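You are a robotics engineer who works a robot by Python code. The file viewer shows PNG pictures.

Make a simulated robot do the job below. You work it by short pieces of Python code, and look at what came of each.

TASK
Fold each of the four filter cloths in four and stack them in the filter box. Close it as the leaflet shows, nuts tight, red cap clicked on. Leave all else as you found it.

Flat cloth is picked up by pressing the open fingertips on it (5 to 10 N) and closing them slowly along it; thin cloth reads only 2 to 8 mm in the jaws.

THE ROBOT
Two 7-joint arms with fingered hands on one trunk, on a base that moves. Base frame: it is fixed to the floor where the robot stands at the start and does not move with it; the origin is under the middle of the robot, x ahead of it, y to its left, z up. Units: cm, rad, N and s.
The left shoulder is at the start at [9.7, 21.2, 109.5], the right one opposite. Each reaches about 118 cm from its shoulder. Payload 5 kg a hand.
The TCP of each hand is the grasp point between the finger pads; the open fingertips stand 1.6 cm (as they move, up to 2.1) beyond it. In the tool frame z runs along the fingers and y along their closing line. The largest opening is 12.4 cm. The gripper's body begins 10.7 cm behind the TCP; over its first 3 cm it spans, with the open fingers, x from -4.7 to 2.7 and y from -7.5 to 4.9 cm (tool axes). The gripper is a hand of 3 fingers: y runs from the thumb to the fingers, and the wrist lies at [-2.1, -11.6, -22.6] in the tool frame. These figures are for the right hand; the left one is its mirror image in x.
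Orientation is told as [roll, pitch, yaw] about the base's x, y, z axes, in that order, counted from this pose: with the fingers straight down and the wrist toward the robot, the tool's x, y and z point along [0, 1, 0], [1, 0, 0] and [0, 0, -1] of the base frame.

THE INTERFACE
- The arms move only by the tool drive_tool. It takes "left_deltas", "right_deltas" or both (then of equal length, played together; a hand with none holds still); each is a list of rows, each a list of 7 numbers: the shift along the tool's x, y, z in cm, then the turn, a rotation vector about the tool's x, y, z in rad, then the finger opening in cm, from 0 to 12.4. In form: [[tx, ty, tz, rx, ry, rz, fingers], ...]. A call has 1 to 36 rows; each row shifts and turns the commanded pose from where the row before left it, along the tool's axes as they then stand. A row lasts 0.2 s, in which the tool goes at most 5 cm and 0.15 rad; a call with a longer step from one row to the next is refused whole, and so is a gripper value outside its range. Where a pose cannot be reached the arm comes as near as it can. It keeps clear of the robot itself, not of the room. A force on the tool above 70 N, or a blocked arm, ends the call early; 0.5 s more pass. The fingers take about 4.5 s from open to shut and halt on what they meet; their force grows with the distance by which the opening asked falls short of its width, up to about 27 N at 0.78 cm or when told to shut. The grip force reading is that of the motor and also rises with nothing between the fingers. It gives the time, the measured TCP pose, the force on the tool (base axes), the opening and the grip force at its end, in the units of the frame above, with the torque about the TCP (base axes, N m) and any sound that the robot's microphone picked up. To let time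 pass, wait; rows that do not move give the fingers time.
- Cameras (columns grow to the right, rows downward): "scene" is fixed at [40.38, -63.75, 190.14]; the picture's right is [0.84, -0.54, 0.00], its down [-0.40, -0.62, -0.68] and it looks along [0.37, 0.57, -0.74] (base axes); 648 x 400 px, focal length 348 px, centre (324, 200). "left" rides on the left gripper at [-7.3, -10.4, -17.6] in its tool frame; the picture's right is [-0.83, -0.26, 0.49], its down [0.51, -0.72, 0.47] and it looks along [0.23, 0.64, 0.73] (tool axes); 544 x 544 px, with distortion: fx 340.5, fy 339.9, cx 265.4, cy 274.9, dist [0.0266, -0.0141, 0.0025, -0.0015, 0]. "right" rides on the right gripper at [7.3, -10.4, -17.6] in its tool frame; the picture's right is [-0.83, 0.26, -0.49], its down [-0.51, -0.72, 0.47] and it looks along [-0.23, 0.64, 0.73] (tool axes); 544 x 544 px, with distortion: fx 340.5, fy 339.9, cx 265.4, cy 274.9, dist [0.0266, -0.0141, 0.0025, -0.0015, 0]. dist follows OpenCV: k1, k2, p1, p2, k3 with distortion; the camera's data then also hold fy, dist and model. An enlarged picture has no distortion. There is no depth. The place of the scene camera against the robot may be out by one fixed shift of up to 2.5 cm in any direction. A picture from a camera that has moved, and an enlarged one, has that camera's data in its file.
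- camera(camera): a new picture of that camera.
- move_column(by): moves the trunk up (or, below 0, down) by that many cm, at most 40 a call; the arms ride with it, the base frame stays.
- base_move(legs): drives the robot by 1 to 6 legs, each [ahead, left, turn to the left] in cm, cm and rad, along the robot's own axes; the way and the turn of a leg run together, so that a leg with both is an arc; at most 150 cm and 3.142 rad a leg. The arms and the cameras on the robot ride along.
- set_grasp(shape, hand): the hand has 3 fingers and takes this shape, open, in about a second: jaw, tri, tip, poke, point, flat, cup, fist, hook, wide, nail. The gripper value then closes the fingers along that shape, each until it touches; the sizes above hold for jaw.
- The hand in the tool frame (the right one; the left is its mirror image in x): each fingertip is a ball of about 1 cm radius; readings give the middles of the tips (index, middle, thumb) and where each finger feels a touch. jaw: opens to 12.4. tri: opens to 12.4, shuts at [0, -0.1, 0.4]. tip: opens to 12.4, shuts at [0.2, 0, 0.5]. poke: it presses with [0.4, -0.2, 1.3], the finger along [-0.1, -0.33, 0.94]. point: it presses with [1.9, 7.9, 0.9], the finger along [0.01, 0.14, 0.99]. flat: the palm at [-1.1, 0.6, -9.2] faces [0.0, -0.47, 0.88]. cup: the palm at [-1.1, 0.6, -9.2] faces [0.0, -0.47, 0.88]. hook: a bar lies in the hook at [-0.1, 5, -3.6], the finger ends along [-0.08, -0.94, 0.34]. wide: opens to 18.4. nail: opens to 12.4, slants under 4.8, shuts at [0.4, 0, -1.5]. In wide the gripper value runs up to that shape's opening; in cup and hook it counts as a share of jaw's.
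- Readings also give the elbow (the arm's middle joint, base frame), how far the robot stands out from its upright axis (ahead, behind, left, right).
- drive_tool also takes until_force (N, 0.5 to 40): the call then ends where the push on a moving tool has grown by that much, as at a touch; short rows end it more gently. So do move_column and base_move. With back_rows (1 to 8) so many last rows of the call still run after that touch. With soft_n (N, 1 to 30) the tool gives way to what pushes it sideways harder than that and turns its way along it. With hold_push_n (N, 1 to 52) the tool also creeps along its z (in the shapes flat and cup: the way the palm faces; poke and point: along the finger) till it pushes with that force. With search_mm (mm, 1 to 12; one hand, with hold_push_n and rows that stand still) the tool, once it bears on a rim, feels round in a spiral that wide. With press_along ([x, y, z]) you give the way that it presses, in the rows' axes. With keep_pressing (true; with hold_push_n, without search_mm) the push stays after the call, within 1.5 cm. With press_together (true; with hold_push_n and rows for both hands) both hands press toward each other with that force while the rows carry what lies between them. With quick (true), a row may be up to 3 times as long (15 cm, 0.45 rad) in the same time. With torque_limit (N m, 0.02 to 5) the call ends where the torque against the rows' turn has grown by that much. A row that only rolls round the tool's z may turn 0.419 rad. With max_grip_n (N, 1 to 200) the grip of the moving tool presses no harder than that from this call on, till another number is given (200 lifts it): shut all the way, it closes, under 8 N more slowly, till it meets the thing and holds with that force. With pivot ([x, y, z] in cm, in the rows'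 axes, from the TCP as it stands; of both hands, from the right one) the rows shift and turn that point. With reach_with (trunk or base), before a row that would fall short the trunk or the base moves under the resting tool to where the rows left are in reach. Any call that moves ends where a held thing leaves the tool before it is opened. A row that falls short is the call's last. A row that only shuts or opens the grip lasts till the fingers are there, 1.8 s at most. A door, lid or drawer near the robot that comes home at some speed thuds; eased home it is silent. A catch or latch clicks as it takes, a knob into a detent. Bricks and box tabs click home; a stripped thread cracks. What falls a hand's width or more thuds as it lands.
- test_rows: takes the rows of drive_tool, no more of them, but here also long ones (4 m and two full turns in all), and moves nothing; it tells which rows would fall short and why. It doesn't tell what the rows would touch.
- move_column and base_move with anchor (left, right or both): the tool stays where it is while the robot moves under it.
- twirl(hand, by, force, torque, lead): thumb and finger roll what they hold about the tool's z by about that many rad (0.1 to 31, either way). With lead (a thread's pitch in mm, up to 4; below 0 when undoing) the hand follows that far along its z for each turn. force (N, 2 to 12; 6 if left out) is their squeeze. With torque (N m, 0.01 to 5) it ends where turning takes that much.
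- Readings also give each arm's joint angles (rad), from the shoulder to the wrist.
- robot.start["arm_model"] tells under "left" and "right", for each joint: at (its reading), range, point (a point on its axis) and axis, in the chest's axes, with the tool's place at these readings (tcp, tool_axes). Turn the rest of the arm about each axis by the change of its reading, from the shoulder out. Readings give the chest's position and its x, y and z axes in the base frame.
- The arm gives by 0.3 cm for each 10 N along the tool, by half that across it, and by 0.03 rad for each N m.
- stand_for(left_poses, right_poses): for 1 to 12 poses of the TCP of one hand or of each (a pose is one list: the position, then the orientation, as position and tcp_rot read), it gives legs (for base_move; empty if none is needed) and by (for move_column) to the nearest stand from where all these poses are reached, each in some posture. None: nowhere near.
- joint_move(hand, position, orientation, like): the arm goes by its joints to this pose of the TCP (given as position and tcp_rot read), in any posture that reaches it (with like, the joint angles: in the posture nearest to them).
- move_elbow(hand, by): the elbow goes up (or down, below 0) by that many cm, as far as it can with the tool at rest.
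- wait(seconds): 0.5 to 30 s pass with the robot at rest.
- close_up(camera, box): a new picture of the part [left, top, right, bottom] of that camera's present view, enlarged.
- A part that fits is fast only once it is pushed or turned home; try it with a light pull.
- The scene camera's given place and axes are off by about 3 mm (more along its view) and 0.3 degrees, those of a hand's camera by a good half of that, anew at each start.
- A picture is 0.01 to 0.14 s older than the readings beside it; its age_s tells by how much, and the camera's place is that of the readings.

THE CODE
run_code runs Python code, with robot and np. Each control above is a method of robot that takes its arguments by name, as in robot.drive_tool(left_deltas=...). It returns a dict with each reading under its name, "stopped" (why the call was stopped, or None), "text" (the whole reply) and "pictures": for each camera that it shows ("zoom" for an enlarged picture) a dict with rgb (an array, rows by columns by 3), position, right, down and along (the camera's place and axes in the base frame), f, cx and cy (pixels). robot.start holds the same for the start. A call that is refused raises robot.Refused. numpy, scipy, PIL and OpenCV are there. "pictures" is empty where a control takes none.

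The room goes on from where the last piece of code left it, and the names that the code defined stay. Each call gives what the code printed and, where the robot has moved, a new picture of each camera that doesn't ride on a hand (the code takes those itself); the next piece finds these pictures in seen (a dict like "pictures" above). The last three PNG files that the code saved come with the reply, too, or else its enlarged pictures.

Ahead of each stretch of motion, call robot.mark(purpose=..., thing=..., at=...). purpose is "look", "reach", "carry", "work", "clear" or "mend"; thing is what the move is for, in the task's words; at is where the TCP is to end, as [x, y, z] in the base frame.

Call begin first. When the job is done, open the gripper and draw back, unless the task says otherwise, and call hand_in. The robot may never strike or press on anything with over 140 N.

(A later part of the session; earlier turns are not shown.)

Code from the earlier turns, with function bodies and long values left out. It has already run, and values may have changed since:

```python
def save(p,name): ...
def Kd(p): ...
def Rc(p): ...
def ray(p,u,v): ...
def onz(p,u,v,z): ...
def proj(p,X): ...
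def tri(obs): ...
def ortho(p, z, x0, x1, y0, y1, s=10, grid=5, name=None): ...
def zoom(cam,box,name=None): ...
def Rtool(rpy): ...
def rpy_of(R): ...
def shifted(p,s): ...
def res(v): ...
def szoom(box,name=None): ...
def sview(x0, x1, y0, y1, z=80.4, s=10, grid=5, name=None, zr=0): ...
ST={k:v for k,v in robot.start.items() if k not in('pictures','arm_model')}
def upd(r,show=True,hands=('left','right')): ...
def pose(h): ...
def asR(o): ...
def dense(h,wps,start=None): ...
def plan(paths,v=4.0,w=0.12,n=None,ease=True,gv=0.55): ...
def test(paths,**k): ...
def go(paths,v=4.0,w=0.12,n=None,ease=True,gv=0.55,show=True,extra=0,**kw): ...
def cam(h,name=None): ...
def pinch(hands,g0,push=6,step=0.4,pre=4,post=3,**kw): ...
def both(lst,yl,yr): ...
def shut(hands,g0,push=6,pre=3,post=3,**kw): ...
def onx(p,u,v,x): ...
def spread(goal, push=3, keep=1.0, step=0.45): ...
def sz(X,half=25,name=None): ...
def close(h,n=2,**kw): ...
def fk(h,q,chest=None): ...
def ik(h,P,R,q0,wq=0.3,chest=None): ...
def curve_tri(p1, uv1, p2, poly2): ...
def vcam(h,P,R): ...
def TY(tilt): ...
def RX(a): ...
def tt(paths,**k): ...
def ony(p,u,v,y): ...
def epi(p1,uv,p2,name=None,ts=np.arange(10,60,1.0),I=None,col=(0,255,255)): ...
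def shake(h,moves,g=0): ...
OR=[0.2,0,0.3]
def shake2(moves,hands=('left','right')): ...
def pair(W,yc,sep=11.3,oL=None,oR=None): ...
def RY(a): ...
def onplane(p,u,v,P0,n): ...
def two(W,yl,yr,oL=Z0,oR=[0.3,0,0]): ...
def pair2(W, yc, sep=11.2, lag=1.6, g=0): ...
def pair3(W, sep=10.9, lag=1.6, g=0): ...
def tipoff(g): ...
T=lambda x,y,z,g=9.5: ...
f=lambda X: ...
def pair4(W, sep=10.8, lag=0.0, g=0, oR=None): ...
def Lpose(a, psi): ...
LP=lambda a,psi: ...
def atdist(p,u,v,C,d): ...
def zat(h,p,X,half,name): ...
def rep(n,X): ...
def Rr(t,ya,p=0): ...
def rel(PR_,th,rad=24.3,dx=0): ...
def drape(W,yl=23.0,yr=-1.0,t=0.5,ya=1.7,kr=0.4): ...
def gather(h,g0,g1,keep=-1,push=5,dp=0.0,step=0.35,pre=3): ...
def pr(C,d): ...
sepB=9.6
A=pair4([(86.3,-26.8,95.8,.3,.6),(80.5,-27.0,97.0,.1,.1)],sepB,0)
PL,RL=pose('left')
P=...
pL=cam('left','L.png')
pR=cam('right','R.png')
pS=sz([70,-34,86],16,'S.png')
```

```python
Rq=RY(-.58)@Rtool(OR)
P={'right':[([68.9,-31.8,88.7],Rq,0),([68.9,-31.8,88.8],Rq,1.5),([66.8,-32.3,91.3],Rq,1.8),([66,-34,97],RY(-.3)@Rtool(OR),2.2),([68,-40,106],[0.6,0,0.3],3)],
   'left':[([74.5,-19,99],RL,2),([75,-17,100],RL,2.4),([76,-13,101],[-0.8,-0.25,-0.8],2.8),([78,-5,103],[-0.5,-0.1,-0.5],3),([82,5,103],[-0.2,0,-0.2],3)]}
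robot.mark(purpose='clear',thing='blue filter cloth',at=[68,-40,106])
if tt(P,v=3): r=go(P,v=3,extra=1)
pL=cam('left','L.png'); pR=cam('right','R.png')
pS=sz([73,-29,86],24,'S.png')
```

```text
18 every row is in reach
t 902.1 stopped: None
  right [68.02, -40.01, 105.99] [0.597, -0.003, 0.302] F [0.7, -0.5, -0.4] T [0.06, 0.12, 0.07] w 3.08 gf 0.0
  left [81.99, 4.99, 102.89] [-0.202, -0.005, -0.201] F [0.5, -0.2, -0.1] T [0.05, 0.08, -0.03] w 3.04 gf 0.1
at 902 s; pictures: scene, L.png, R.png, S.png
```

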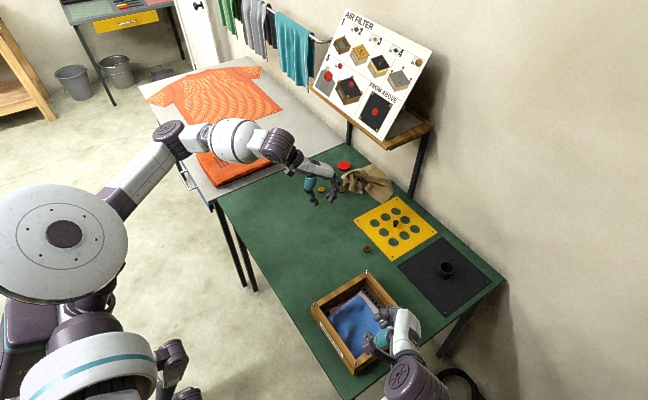

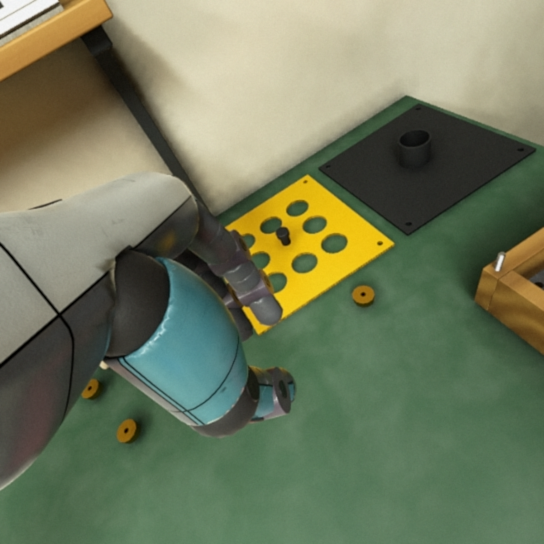

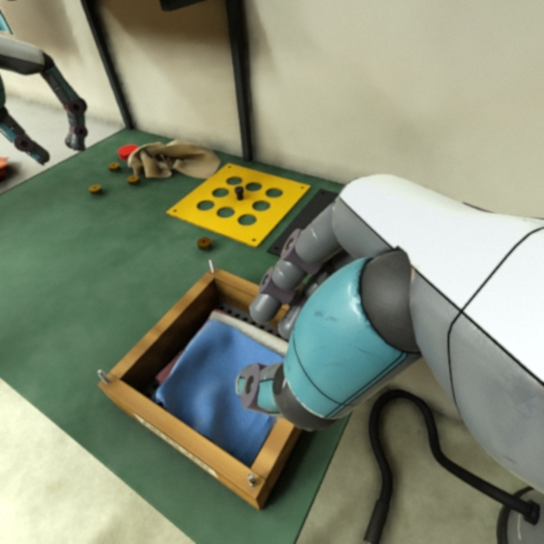

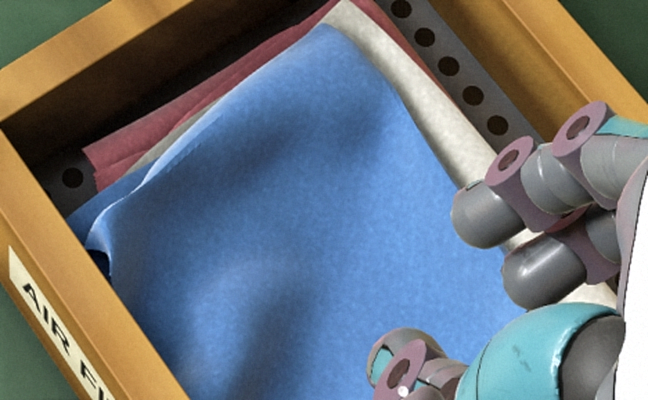

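```python
zR=zoom('right',[140,300,320,480],'R.png')
zT=zoom('right',[105,110,235,210],'L.png')
pS=sz([113,21,82],20,'S.png')
```

```text
at 902 s; pictures: R.png, L.png, S.png
```

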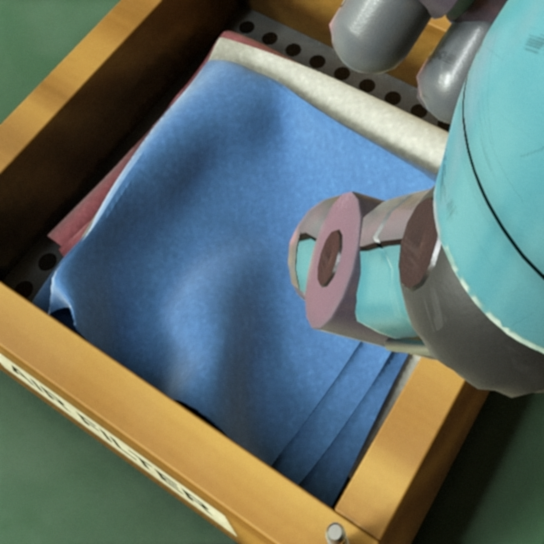

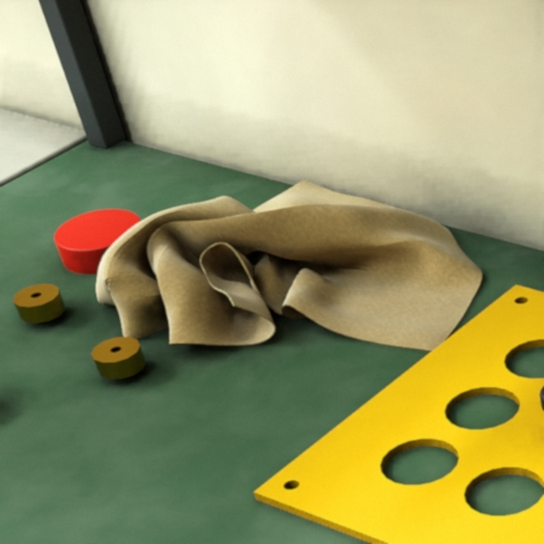

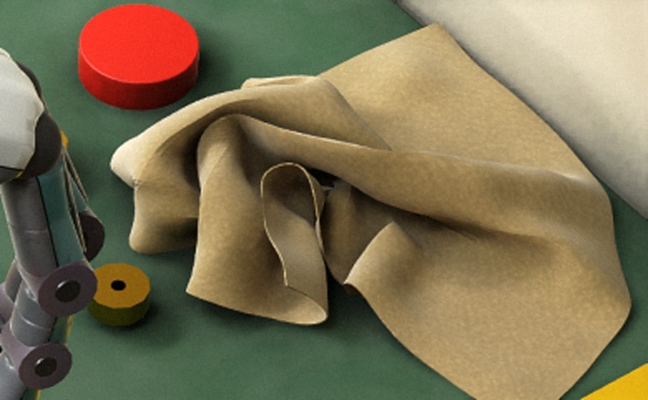

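```python
for uv in [(275,467),(300,483),(335,503)]: print('blue edges',onz(zR,*uv,85))
for n,a,b in [('corner',(287,286),(235,305)),('top',(295,163),(220,243)),('side',(262,190),(201,260)),('low',(187,292),(170,343)),('bend',(325,320),(272,335)),('c2',(436,23),(304,181)),('k',(345,284),(283,305)),('k2',(393,222),(306,269)),('f',(130,245),(124,337)),('h',(238,115),(170,222))]:
    print(n,tri([(pS,*a),(zT,*b)]))
pS=sz([109,20,83],8,'S.png'); zT=zoom('right',[130,145,190,195],'R.png')
```

```text
blue edges [ 65.06 -35.86  85.  ]
blue edges [ 65.11 -36.92  85.  ]
blue edges [ 65.23 -38.33  85.  ]
corner (array([107.76,  17.06,  83.14]), [0.13, 0.13])
top (array([112.41,  22.75,  83.43]), [0.13, 0.13])
side (array([110.08,  22.  ,  83.61]), [0.16, 0.16])
low (array([105.24,  20.71,  81.04]), [0.11, 0.11])
bend (array([109.53,  16.59,  80.44]), [0.02, 0.02])
c2 (array([126.24,  29.66,  79.91]), [0.13, 0.13])
k (array([111.1 ,  17.06,  81.41]), [0.16, 0.16])
k2 (array([115.4 ,  19.2 ,  81.11]), [0.14, 0.14])
f (array([105.32,  25.11,  80.19]), [0.1, 0.1])
h (array([111.43,  25.65,  84.55]), [0.2, 0.2])
at 902 s; pictures: S.png, R.png
```

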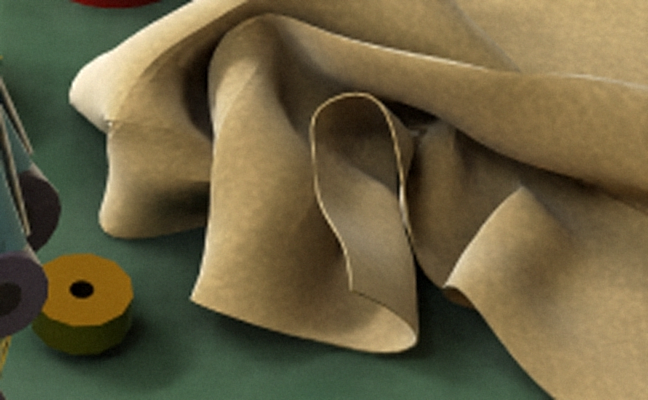

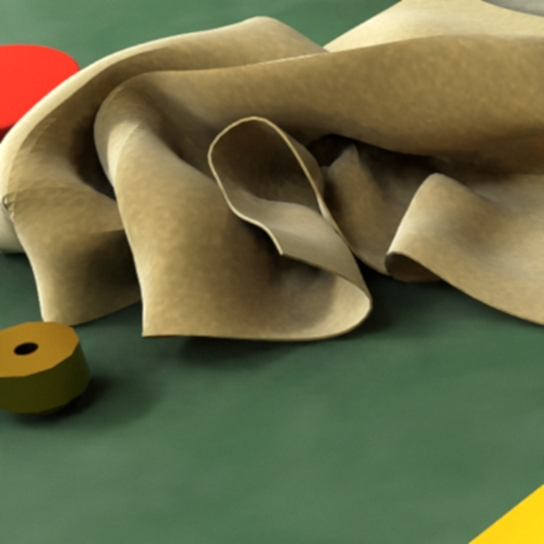

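```python
oT=[0,-0.3,-0.45]; zt=Rtool(oT)[:,2]; G=np.array([109.2,18.3,83.0])
robot.mark(purpose='reach',thing='tan filter cloth corner',at=list(G))
P={'left':[([98,16,97],[-0.05,-0.25,-0.4],3.2),(G-6.5*zt,oT,3.2)],
   'right':[([70,-30,108],[0.9,0,0.2],2.8),([72,-20,108],[1.2,0,0.1],2.5)]}
if tt(P): r=go(P,extra=1)
pL=cam('left'); pR=cam('right')
zL=zat('left',pL,[109.5,19,82.5],70,'L.png'); zT=zat('right',pR,[109.5,19,83],35,'R.png'); pS=sz([109,20,85],12,'S.png')
```

```text
10 every row is in reach
t 904.8 stopped: None
  left [107.37, 19.25, 89.11] [0.002, -0.293, -0.452] F [0.7, -0.6, -0.3] T [0.06, 0.08, 0.0] w 3.23 gf 0.1
  right [71.98, -19.98, 108.07] [1.198, 0.0, 0.103] F [1.3, -1.1, -0.9] T [0.17, 0.04, 0.24] w 2.74 gf 0.0
at 905 s; pictures: scene, L.png, R.png, S.png
```

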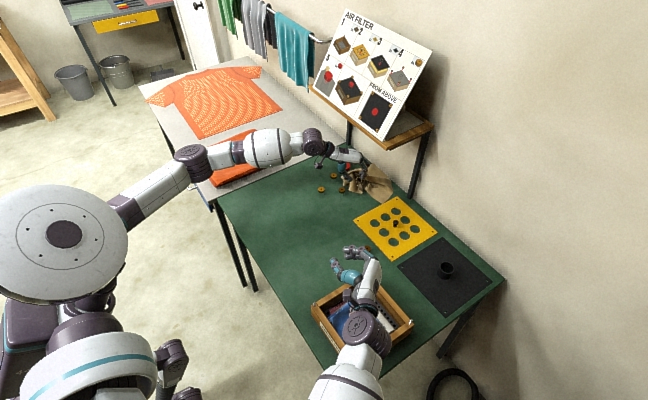

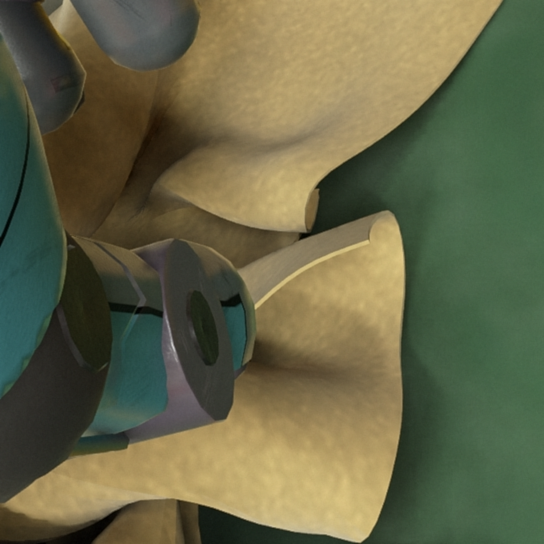

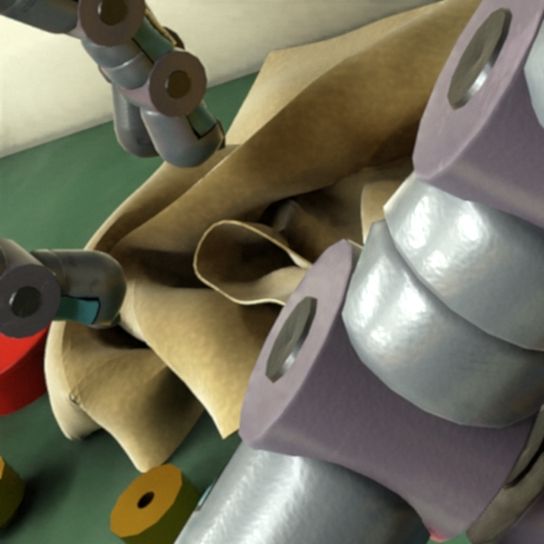

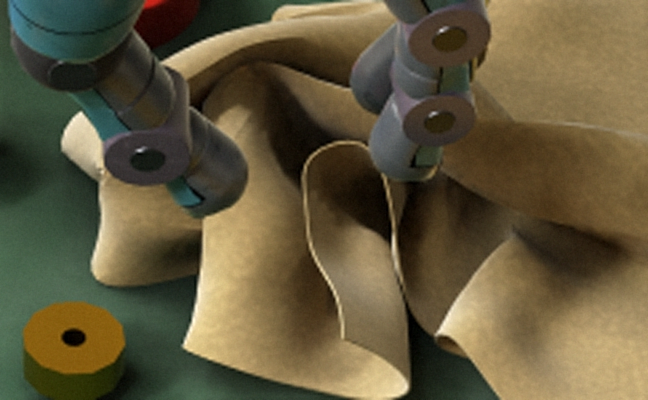

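```python
print('K',tri([(zL,369,238),(pS,343,338)]))
edgeS=[(343,338),(336,295),(315,255),(304,215),(305,170)]
for uv in [(320,258),(285,278),(256,308)]: print('edge',curve_tri(zL,uv,pS,edgeS))
side=[(343,338),(375,350),(400,370),(410,388),(395,398),(340,393),(260,375),(183,347)]
for uv in [(375,217),(390,211),(402,245),(402,330),(400,420)]: print('side',curve_tri(zL,uv,pS,side))
print('k',tri([(zL,305,232),(pS,438,337)]))
PL,RL=pose('left'); print([ (PL+RL@np.array(t)).round(2) for t in ST['left_fingertips']], RL.round(2))
```

```text
K (array([107.73,  17.22,  83.11]), [0.08, 0.08])
edge (array([108.1,  18.1,  83.4]), 0.01, array([337., 302.]))
edge (array([108.4,  18.9,  83.5]), 0.0, array([328., 280.]))
edge (array([108.8,  19.6,  83. ]), 0.01, array([322., 268.]))
side (array([108.4,  16.8,  82.7]), 0.05, array([372., 349.]))
side (array([107.7,  16.6,  83.3]), 0.0, array([358., 344.]))
side (array([109.4,  16.6,  80.4]), 0.0, array([401., 394.]))
side (array([108.4,  17.9,  79.9]), 0.0, array([340., 393.]))
side (array([106.7,  19.2,  80.4]), 0.0, array([263., 376.]))
k (array([111.55,  17.76,  80.48]), [0.01, 0.01])
[array([109.29,  17.35,  89.37]), array([110.33,  19.55,  89.34]), array([105.25,  20.39,  88.09])] [[ 0.44  0.86  0.26]
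 [ 0.9  -0.42 -0.12]
 [ 0.    0.29 -0.96]]
at 905 s; pictures: none, as the robot has not moved
```

```python
oT=[0,-0.17,-0.45]; zt=Rtool(oT)[:,2]; G=np.array([109.05,18.55,82.7])
r=go({'left':[(G-2.5*zt,oT,2.8),(G,oT,2.7)]},v=1.3,extra=1)
pL=cam('left'); zL=zat('left',pL,[109,18.5,82.5],60,'L.png')
r=close('left',3,max_grip_n=7)
pL=cam('left'); zL=zat('left',pL,[109,18.5,82.5],60,'R.png'); pS=sz([109,19,83],9,'S.png')
```

```text
t 906.6 stopped: None
  left [109.04, 18.4, 82.73] [-0.005, -0.171, -0.445] F [0.9, -0.4, 0.0] T [0.06, 0.13, -0.04] w 2.81 gf 0.0
t 909.1 stopped: None
  left [109.02, 18.43, 82.75] [-0.005, -0.171, -0.445] F [0.9, -0.5, 0.0] T [0.08, 0.14, -0.03] w 0.0 gf 6.6
   | left_mean force: [0.94, -0.49, -0.1]
   | right_mean force: [1.13, -0.88, -0.58]
   tips [[-0.82, 0.4, 0.53], [1.59, 0.12, 0.51], [0.07, -1.09, 0.38]]
at 910 s; pictures: scene, L.png, R.png, S.png
```

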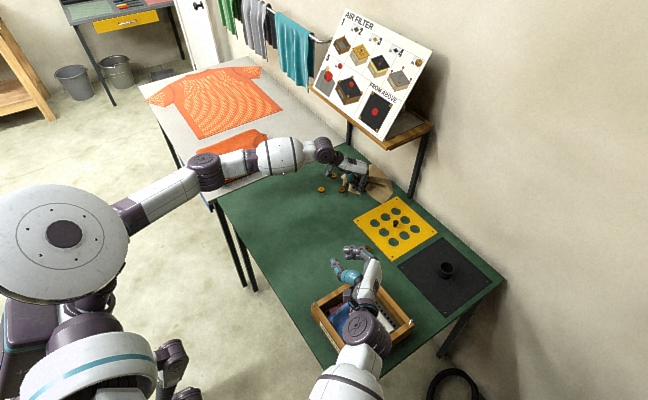

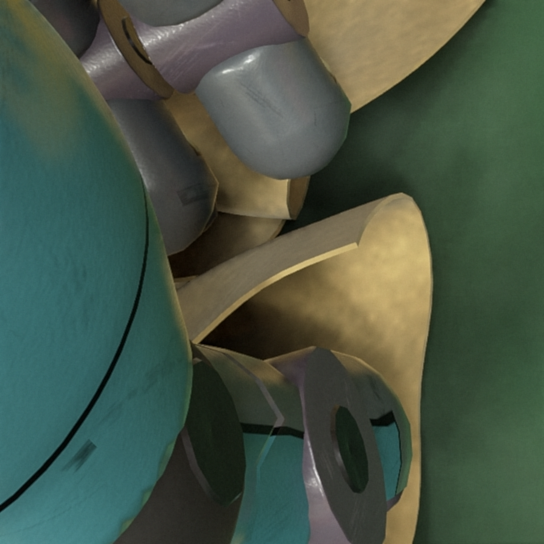

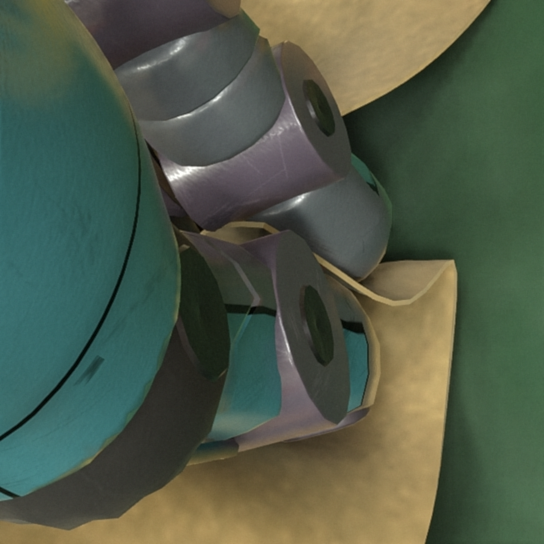

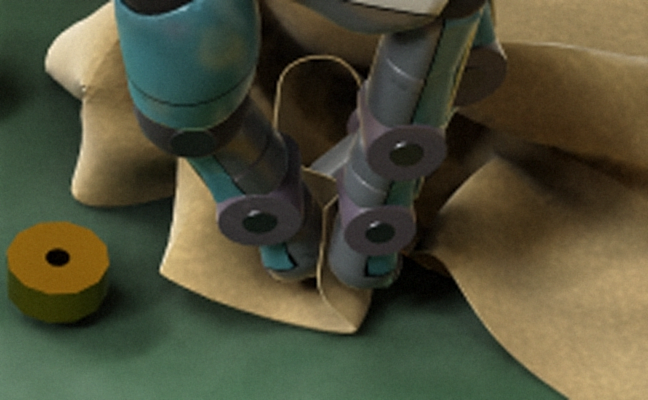

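```python
robot.mark(purpose='carry',thing='tan filter cloth',at=[72,0,122])
P={'left':[([108,17.5,89],[0,-0.25,-0.42],0),([103,15,97],[-0.15,-0.4,-0.35],0),([96.5,13,107],[-0.35,-0.35,-0.25],0),([91,11,118],[-0.6,-0.2,-0.15],0),([82,6,122.5],[-0.85,0,-0.05],0),([72,0,122],[-1.0,0,0],0)]}
if tt(P,v=3.5): r=go(P,v=3.5,extra=5)
pL=cam('left','L.png'); pR=cam('right','R.png'); pS=sz([76,2,100],50,'S.png')
```

```text
20 every row is in reach
t 915.0 stopped: None
  left [71.88, 0.1, 121.87] [-1.002, -0.005, -0.003] F [1.0, -0.4, -0.5] T [0.01, 0.07, -0.13] w 0.0 gf 7.2
   | left_mean force: [0.82, -0.35, -0.38]
   | right_mean force: [1.27, -1.21, -0.85]
at 916 s; pictures: scene, L.png, R.png, S.png
```

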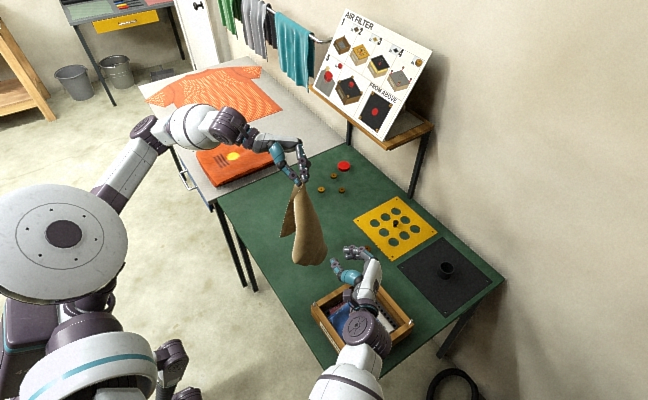

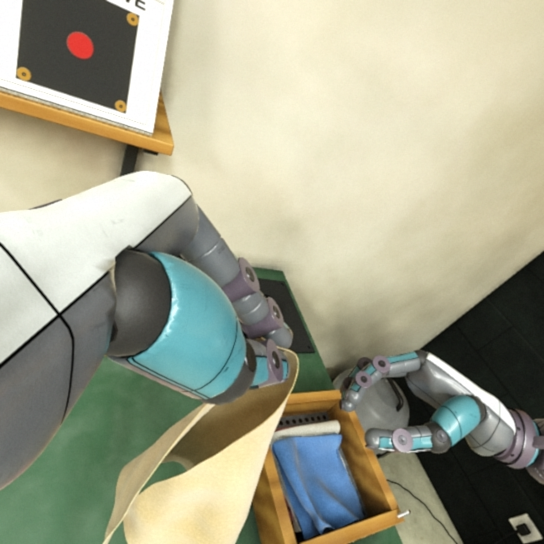

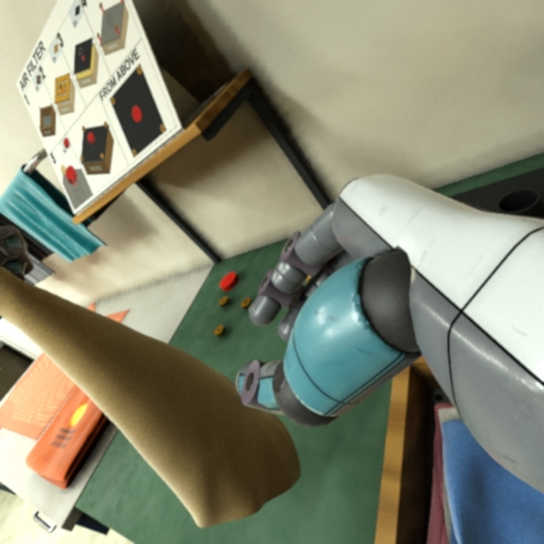

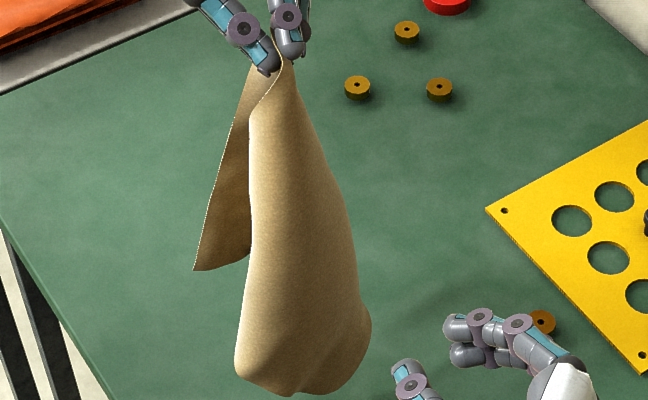

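```python
zL=zoom('left',[90,330,304,544],'L.png')
E1S=[(250,65),(238,110),(222,160),(208,205),(199,240),(193,268)]
for uv in [(205,405),(180,425),(150,450),(125,470),(112,505),(104,540)]: print(uv,curve_tri(pL,uv,pS,E1S))
for ya in (0.9,1.2,1.45):
    P={'left':[([75,0,121.5],[-1.0,0,ya],0)]}; print(ya,end=' '); tt(P)
for ya in (0.9,1.2,1.45):
    P={'left':[([75,0,121.5],[-0.6,0,ya],0)]}; print(ya,end=' '); tt(P)
```

```text
(205, 405) (array([ 70.4,   2.8, 117.5]), 0.0, array([248.,  72.]))
(180, 425) (array([ 70.3,   3.7, 115. ]), 0.01, array([244.,  89.]))
(150, 450) (array([ 70.2,   4.8, 111.6]), 0.01, array([237., 112.]))
(125, 470) (array([ 70. ,   5.9, 108.7]), 0.02, array([231., 131.]))
(112, 505) (array([ 68.8,   6.1, 105. ]), 0.01, array([220., 166.]))
(104, 540) (array([ 67.4,   6.1, 101.3]), 0.0, array([209., 203.]))
0.9 10 every row is in reach
1.2 12 every row is in reach
1.45 14 left hand would fall short: row 13 (row 13: joint 6, 7 at its end (1 is at the shoulder); short by 0.2 cm and 0.052 rad; another posture of the arm reaches the last pose; with reach_with the robot looks for a place from which the rows are in reach)
0.9 10 every row is in reach
1.2 13 every row is in reach
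1.45 14 every row is in reach
at 919 s; pictures: scene, L.png
```

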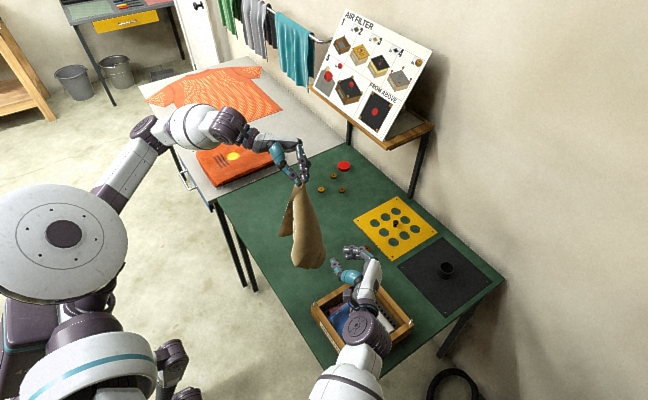

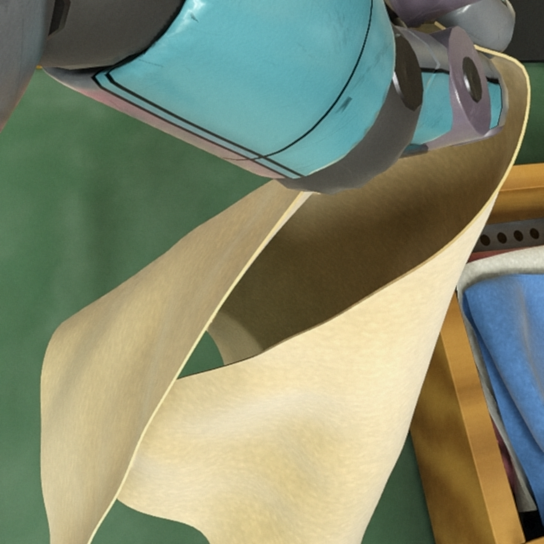

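```python
robot.mark(purpose='carry',thing='tan filter cloth: turn its edge to the right hand',at=[76,1,122])
P={'left':[([76,1,122],[-0.9,0,1.0],0)],'right':[([72,-17,109],[1.3,0,-0.1],2.5)]}
if tt(P,w=0.1): r=go(P,w=0.1,extra=8)
pL=cam('left'); pR=cam('right','R.png'); pS=sz([74,0,104],42,'S.png'); zL=zoom('left',[90,330,304,544],'L.png')
```

```text
12 every row is in reach
t 923.2 stopped: None
  left [75.97, 0.98, 122.0] [-0.894, -0.002, 1.0] F [0.5, -0.3, -0.3] T [0.05, 0.06, 0.03] w 0.0 gf 6.8
  right [72.02, -17.01, 109.0] [1.3, -0.005, -0.103] F [1.3, -0.8, -0.6] T [0.09, 0.02, 0.22] w 2.74 gf 0.0
   | left_mean force: [0.77, -0.26, -0.24]
   | right_mean force: [1.29, -0.86, -0.61]
at 924 s; pictures: scene, R.png, S.png, L.png
```

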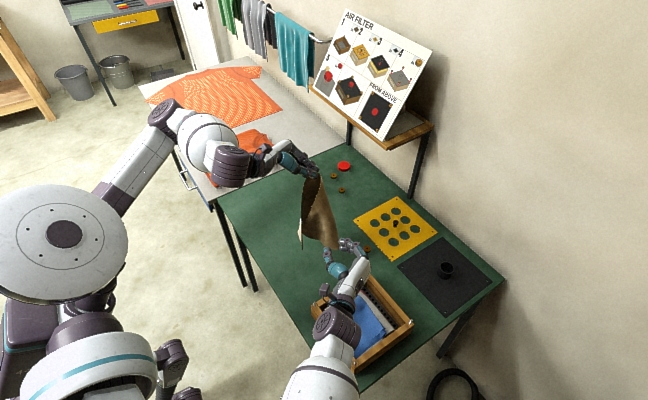

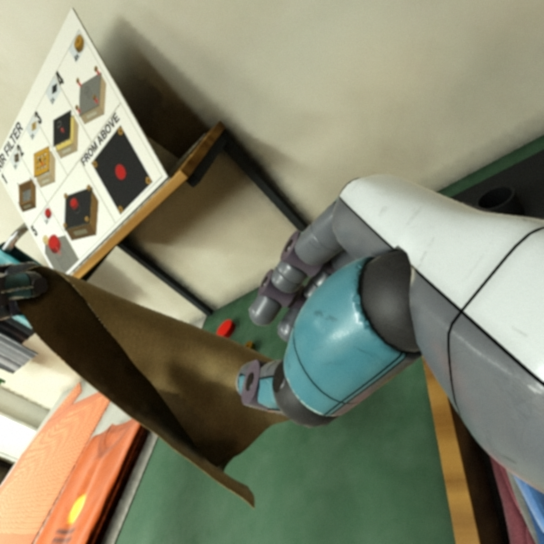

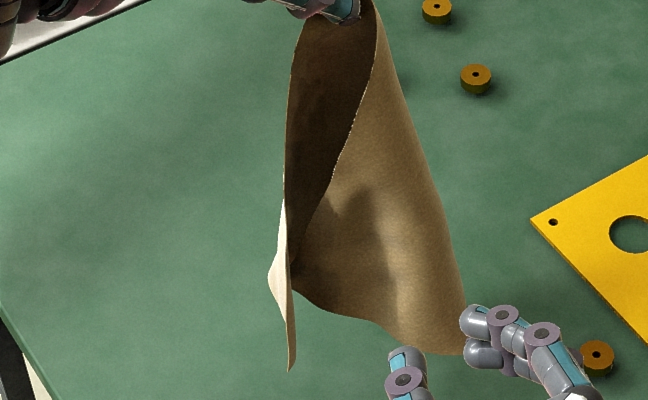

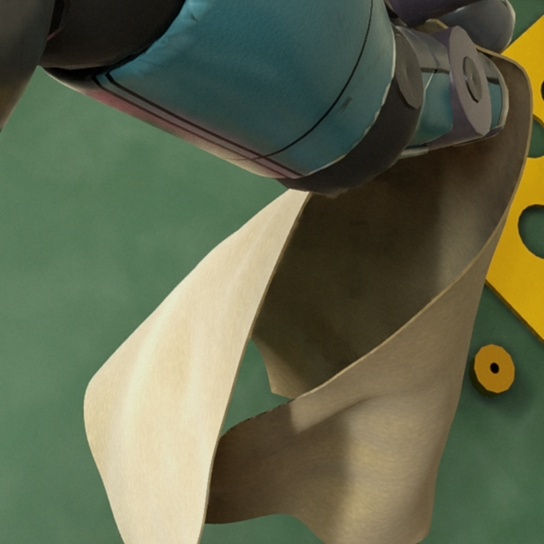

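```python
zR=zoom('right',[160,410,294,544],'R.png')
K2=tri([(pS,289,372),(pR,254,507)]); print(K2, np.linalg.norm(K2[0]-pose('left')[0]))
E1S=[(300,30),(290,90),(284,170),(286,230),(287,290),(286,330),(289,372)]
for uv in [(285,240),(255,320),(232,390),(215,450),(205,500),(200,540)]: print(uv,curve_tri(zL,uv,pS,E1S))
print('lobe',tri([(zL,84,405),(pS,267,280)]))
```

```text
(array([66.89, -6.39, 97.86]), [0.02, 0.02]) 26.82269930654114
(285, 240) (array([ 72.4,   1. , 116.4]), 0.01, array([292.,  75.]))
(255, 320) (array([ 71.6,   0.3, 113.7]), 0.01, array([288., 117.]))
(232, 390) (array([ 70.9,  -0.3, 111.4]), 0.03, array([285., 153.]))
(215, 450) (array([ 70.4,  -0.9, 108.5]), 0.01, array([285., 192.]))
(205, 500) (array([ 69.9,  -1.6, 106.5]), 0.01, array([286., 222.]))
(200, 540) (array([ 69.5,  -2.2, 105.1]), 0.01, array([286., 245.]))
lobe (array([71.71,  5.56, 91.23]), [0.01, 0.01])
at 925 s; pictures: R.png
```

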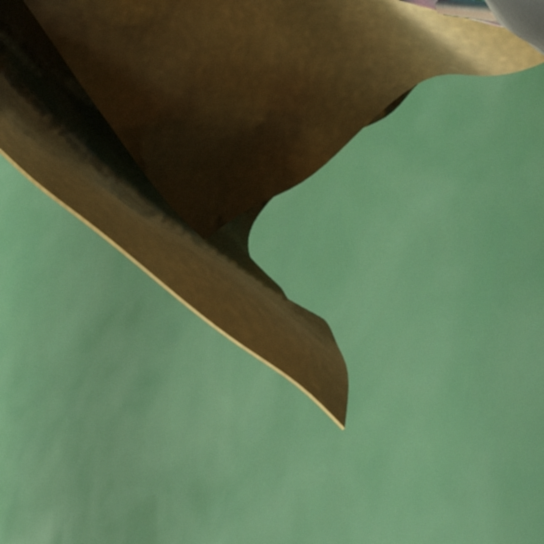

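```python
for uv in [(348,380),(325,320)]: print(curve_tri(zR,uv,pS,[(289,372),(296,355),(294,320),(293,295)]))
oR3=[1.3,0,-0.35]; zt=Rtool(oR3)[:,2]; G=np.array([68.0,-4.4,98.7])
robot.mark(purpose='reach',thing='tan filter cloth second corner',at=list(G))
P={'right':[(G-6*zt,oR3,3.0),(G,oR3,2.8)]}
if tt(P,v=2.5): r=go(P,v=2.5,extra=1)
pL=cam('left'); pR=cam('right'); zR=zat('right',pR,G,70,'R.png'); pS=sz(G,12,'S.png')
```

```text
(array([66.5, -7.3, 99.7]), 0.01, array([290., 369.]))
(array([67.7, -6.1, 99.5]), 0.0, array([296., 349.]))
10 every row is in reach
t 927.1 stopped: None
  right [67.89, -4.37, 98.77] [1.298, 0.003, -0.345] F [1.0, -1.3, -0.5] T [0.09, 0.0, 0.24] w 2.85 gf 0.0
at 927 s; pictures: scene, R.png, S.png
```

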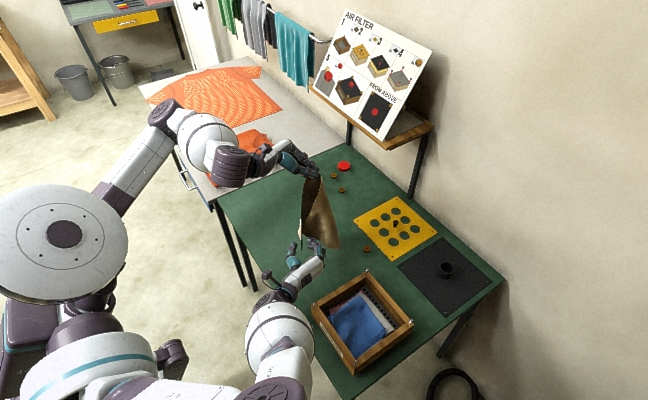

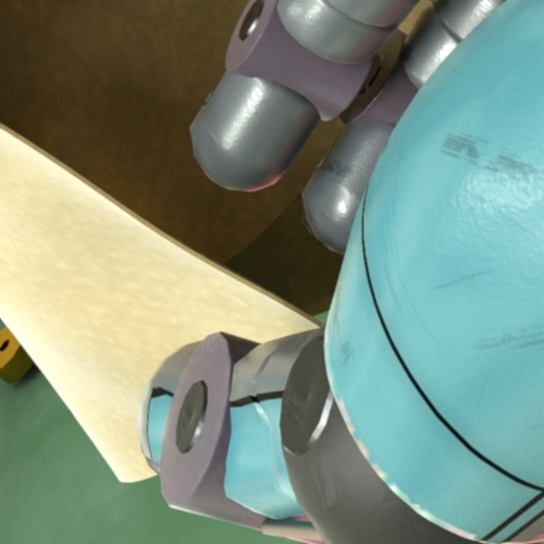

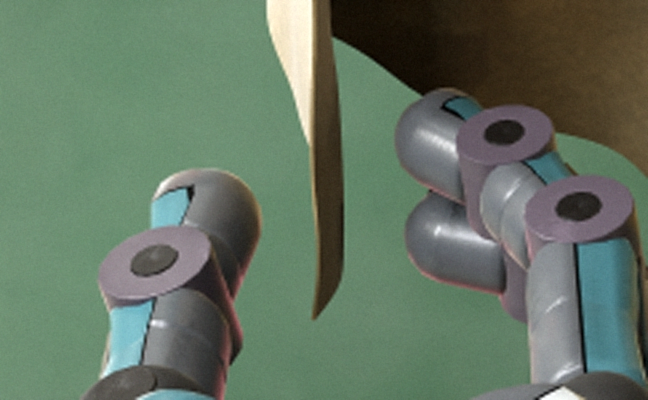

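```python
r=close('right',3,max_grip_n=7)
def Ll(roll,ya=1.5,t=0.0): return RX(t)@Rtool([roll,0,ya])
Rs=[[68,-4.5,101],[68,-4,104.5],[67.5,-3,108.5],[67,-1.5,112]]
def relL(PR_,th,rad,dx): 
    v=np.array([dx,0,0.]); q=np.sqrt(rad**2-dx**2); return np.array(PR_)+[dx,q*np.sin(th),q*np.cos(th)]
Ls=[relL(Rs[0],0.5,24.8,6),relL(Rs[1],0.85,24.6,4),relL(Rs[2],1.2,24.5,2),relL(Rs[3],1.571,24.4,0)]
P={'left':[(Ls[0],Ll(-0.75,1.1),0),(Ls[1],Ll(-0.55,1.25),0),(Ls[2],Ll(-0.35,1.4),0),(Ls[3],Ll(-0.2,1.5),0)],
   'right':[(Rs[0],[1.15,0,-0.3],0),(Rs[1],[0.95,0,-0.2],0),(Rs[2],[0.7,0,-0.1],0),(Rs[3],[0.45,0,0],0)]}
tt(P)
def drapeT(W,yl=22.9,yr=-1.5,ya=1.5):
    return {'left':[([x,yl,z],Ll(p*0.8-0.1,ya),0) for x,z,p in W],'right':[([x,yr,z],RY(p)@Rtool([0.4,0,0]),0) for x,z,p in W]}
W=[(68.5,108,.1),(73.5,104.2,.25),(79,99.3,.3),(83,95.5,.3),(85,93.6,.2),(81,93.3,-.05),(76,91.8,-.3),(72,88.5,-.5),(69.9,85.2,-.6),(69.4,83.5,-.65)]
Q=drapeT(W); tt({h:P[h]+Q[h] for h in P},v=8,w=0.14)
```

```text
t 929.4 stopped: None
  right [67.89, -4.35, 98.77] [1.298, 0.003, -0.345] F [1.2, -1.2, -0.3] T [0.11, 0.0, 0.26] w 0.0 gf 7.2
   | left_mean force: [0.72, -0.31, -0.37]
   | right_mean force: [1.04, -1.21, -0.53]
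   tips [[0.95, 0.48, 0.57], [-1.64, 0.28, 0.61], [-0.01, -1.04, 0.52]]
10 right hand would fall short: row 5, 6, 7, 8, 9 (row 5: joint 2, 5 at its end (1 is at the shoulder); short by 1.8 cm and 0.105 rad; the last pose is in reach with the trunk moved by -5.0 cm; with reach_with the robot looks for a place from which the rows are i
32 right hand would fall short: row 6, 7, 8, 9, 10, 11, 12, 15 (row 6: joint 2, 5 at its end (1 is at the shoulder); short by 1.2 cm and 0.07 rad; another posture of the arm reaches the last pose; with reach_with the robot looks for a place from which the rows ar
at 930 s; pictures: scene
```

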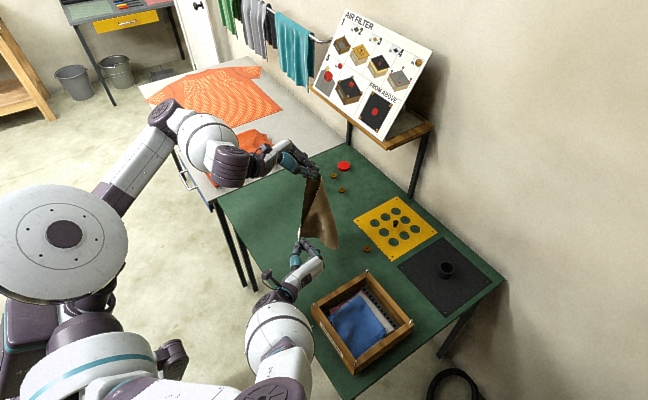

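```python
def mk(yr,yaR,x0):
    Rs=[[68,-4.5,101],[68,(yr-4.5)/2,104.5],[(68+x0)/2,yr,108.5],[x0,yr,112]]
    Ls=[relL(Rs[0],0.5,24.8,6),relL(Rs[1],0.85,24.6,4),relL(Rs[2],1.2,24.5,2),relL(Rs[3],1.571,24.4,0)]
    P={'left':[(Ls[0],Ll(-0.75,1.1),0),(Ls[1],Ll(-0.55,1.25),0),(Ls[2],Ll(-0.35,1.4),0),(Ls[3],Ll(-0.2,1.5),0)],
       'right':[(Rs[0],[1.2,0,-0.2],0),(Rs[1],[1.0,0,0.0],0),(Rs[2],[0.8,0,yaR*0.7],0),(Rs[3],[0.55,0,yaR],0)]}
    return P
def drapeT(W,yl,yr,yaR=0.25,ya=1.5):
    return {'left':[([x,yl,z],Ll(p*0.8-0.1,ya),0) for x,z,p in W],'right':[([x,yr,z],RY(p)@Rtool([0.5,0,yaR]),0) for x,z,p in W]}
for yr,yaR in [(-3,0.25),(-4,0.3)]:
    P=mk(yr,yaR,68); Q=drapeT([(x+1,z,p) for x,z,p in W],yr+24.4,yr,yaR); tt({h:P[h]+Q[h] for h in P},v=8,w=0.14)
```

```text
33 every row is in reach
33 every row is in reach
at 931 s; pictures: scene
```

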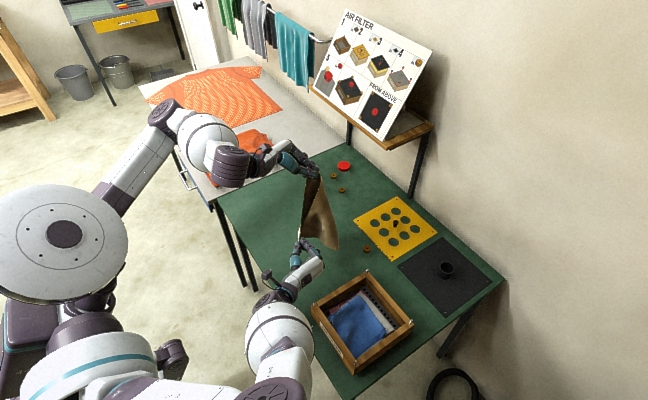

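```python
P=mk(-3,0.25,68)
robot.mark(purpose='work',thing='tan filter cloth: spread',at=[68,21.4,112])
r=go(P,v=3,extra=4)
pL=cam('left','L.png'); pR=cam('right','R.png'); pS=sz([68,10,97],45,'S.png')
```

```text
t 933.9 stopped: None
  left [68.01, 21.38, 111.98] [-0.202, 0.0, 1.499] F [0.6, -0.2, -0.1] T [0.04, 0.1, 0.05] w 0.0 gf 7.0
  right [68.02, -3.05, 112.01] [0.558, 0.0, 0.243] F [0.4, -0.5, -0.5] T [0.09, 0.06, 0.04] w 0.0 gf 6.6
   | left_mean force: [0.68, -0.35, -0.27]
   | right_mean force: [0.33, -0.54, -0.5]
at 935 s; pictures: scene, L.png, R.png, S.png
```

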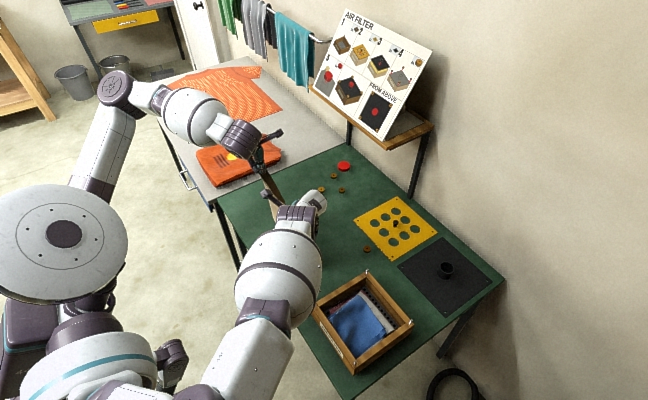

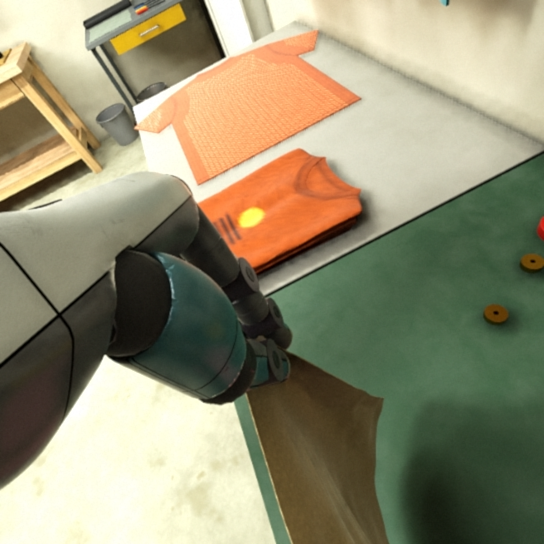

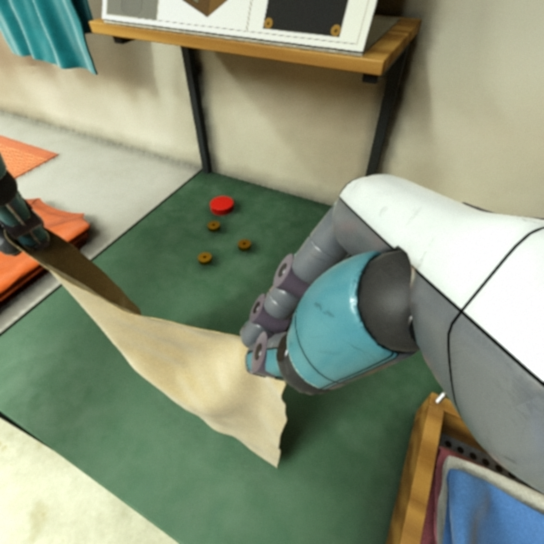

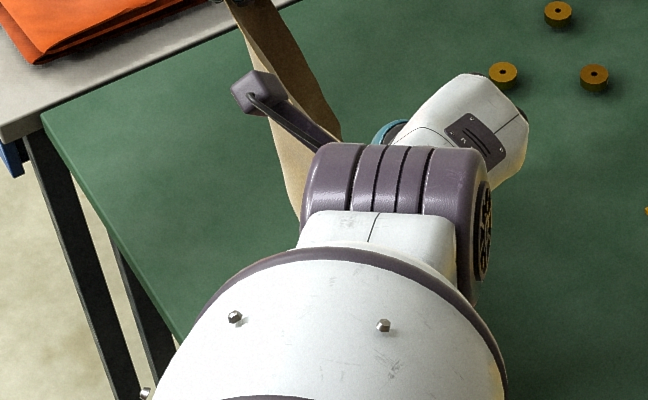

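```python
print('C',tri([(pL,383,399),(pR,140,314),(pS,340,138)]))
print('A',[onx(pR,278,467,x) for x in (66,68,70)], [onz(pR,278,467,z) for z in (84,85)])
print('tail',[onz(pR,*uv,84.3) for uv in [(130,365),(180,405),(215,430)]], [onz(pL,*uv,84.3) for uv in [(377,440),(378,490),(387,540)]])
print('top',[onx(pR,*uv,67.8) for uv in [(60,272),(140,315),(200,330),(238,337)]])
```

```text
C (array([74.71, 21.56, 90.46]), [0.22, 0.72, 0.59])
A [array([66.  , -4.86, 94.68]), array([68.  , -3.84, 84.79]), array([70.  , -2.82, 74.9 ])] [array([68.16, -3.76, 84.  ]), array([67.96, -3.86, 85.  ])]
tail [array([69.51, 21.92, 84.3 ]), array([68.33, 11.51, 84.3 ]), array([67.94,  5.4 , 84.3 ])] [array([72.37, 19.27, 84.3 ]), array([69.86, 14.9 , 84.3 ]), array([68.43, 10.83, 84.3 ])]
top [array([ 67.8 ,  18.54, 108.32]), array([ 67.8 ,   9.08, 107.81]), array([ 67.8 ,   2.39, 110.4 ]), array([ 67.8 ,  -0.96, 112.03])]
at 935 s; pictures: none, as the robot has not moved
```

```python
W=[(68.3,109,.0),(72,108,.1),(76,106.4,.2),(79.5,103.5,.25),(83.5,99.3,.3),(87,95.6,.3),(89,93.6,.2)]
P=drapeT(W,22.1,-3.0)
robot.mark(purpose='work',thing='tan filter cloth: first fold',at=[89,22.1,93.6])
if tt(P,v=2.6): r=go(P,v=2.6,extra=2)
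pL=cam('left','L.png'); pR=cam('right','R.png'); pS=sz([80,10,85],40,'S.png')
```

```text
13 every row is in reach
t 938.0 stopped: None
  left [89.03, 22.16, 93.6] [0.059, 0.002, 1.498] F [0.7, -1.2, -0.4] T [0.11, 0.1, 0.06] w 0.0 gf 7.2
  right [89.02, -3.0, 93.64] [0.545, 0.192, 0.26] F [0.6, 0.4, -0.1] T [0.04, 0.11, 0.05] w 0.0 gf 6.8
   | left_mean force: [0.92, -1.14, -0.15]
   | right_mean force: [0.96, 0.44, -0.06]
at 938 s; pictures: scene, L.png, R.png, S.png
```

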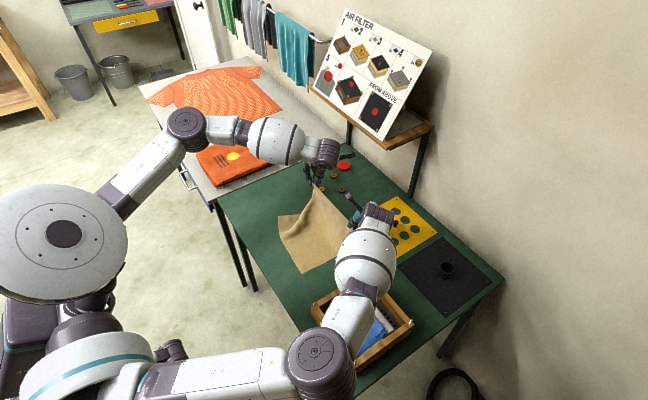

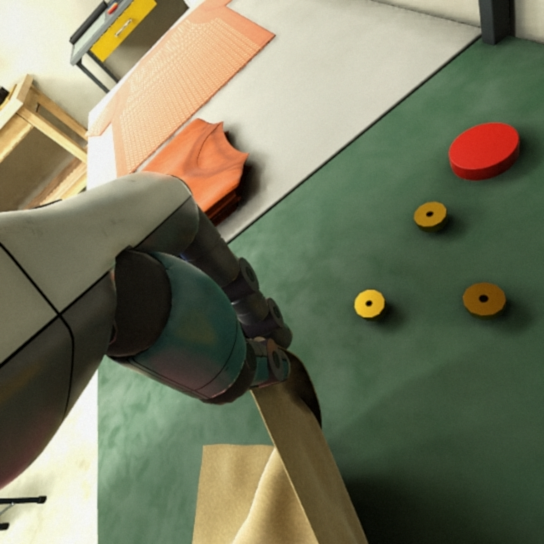

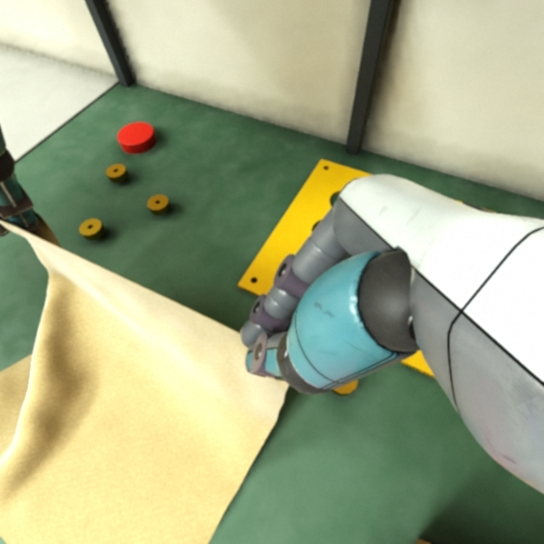

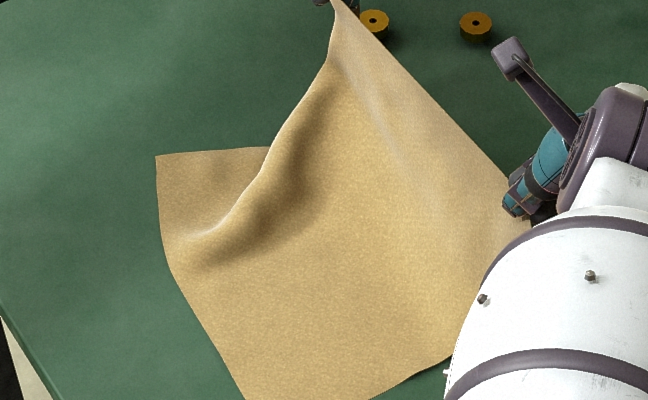

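```python
sview(60,100,-12,34,z=80.6,s=15,name='S.png')
zL=zoom('left',[180,320,404,544],'L.png')
print([onz(pL,*uv,80.6) for uv in [(203,445),(272,446),(193,540)]])
```

```text
[array([72.73, 25.01, 80.6 ]), array([80.42, 21.28, 80.6 ]), array([69.59, 17.83, 80.6 ])]
at 938 s; pictures: S.png, L.png
```

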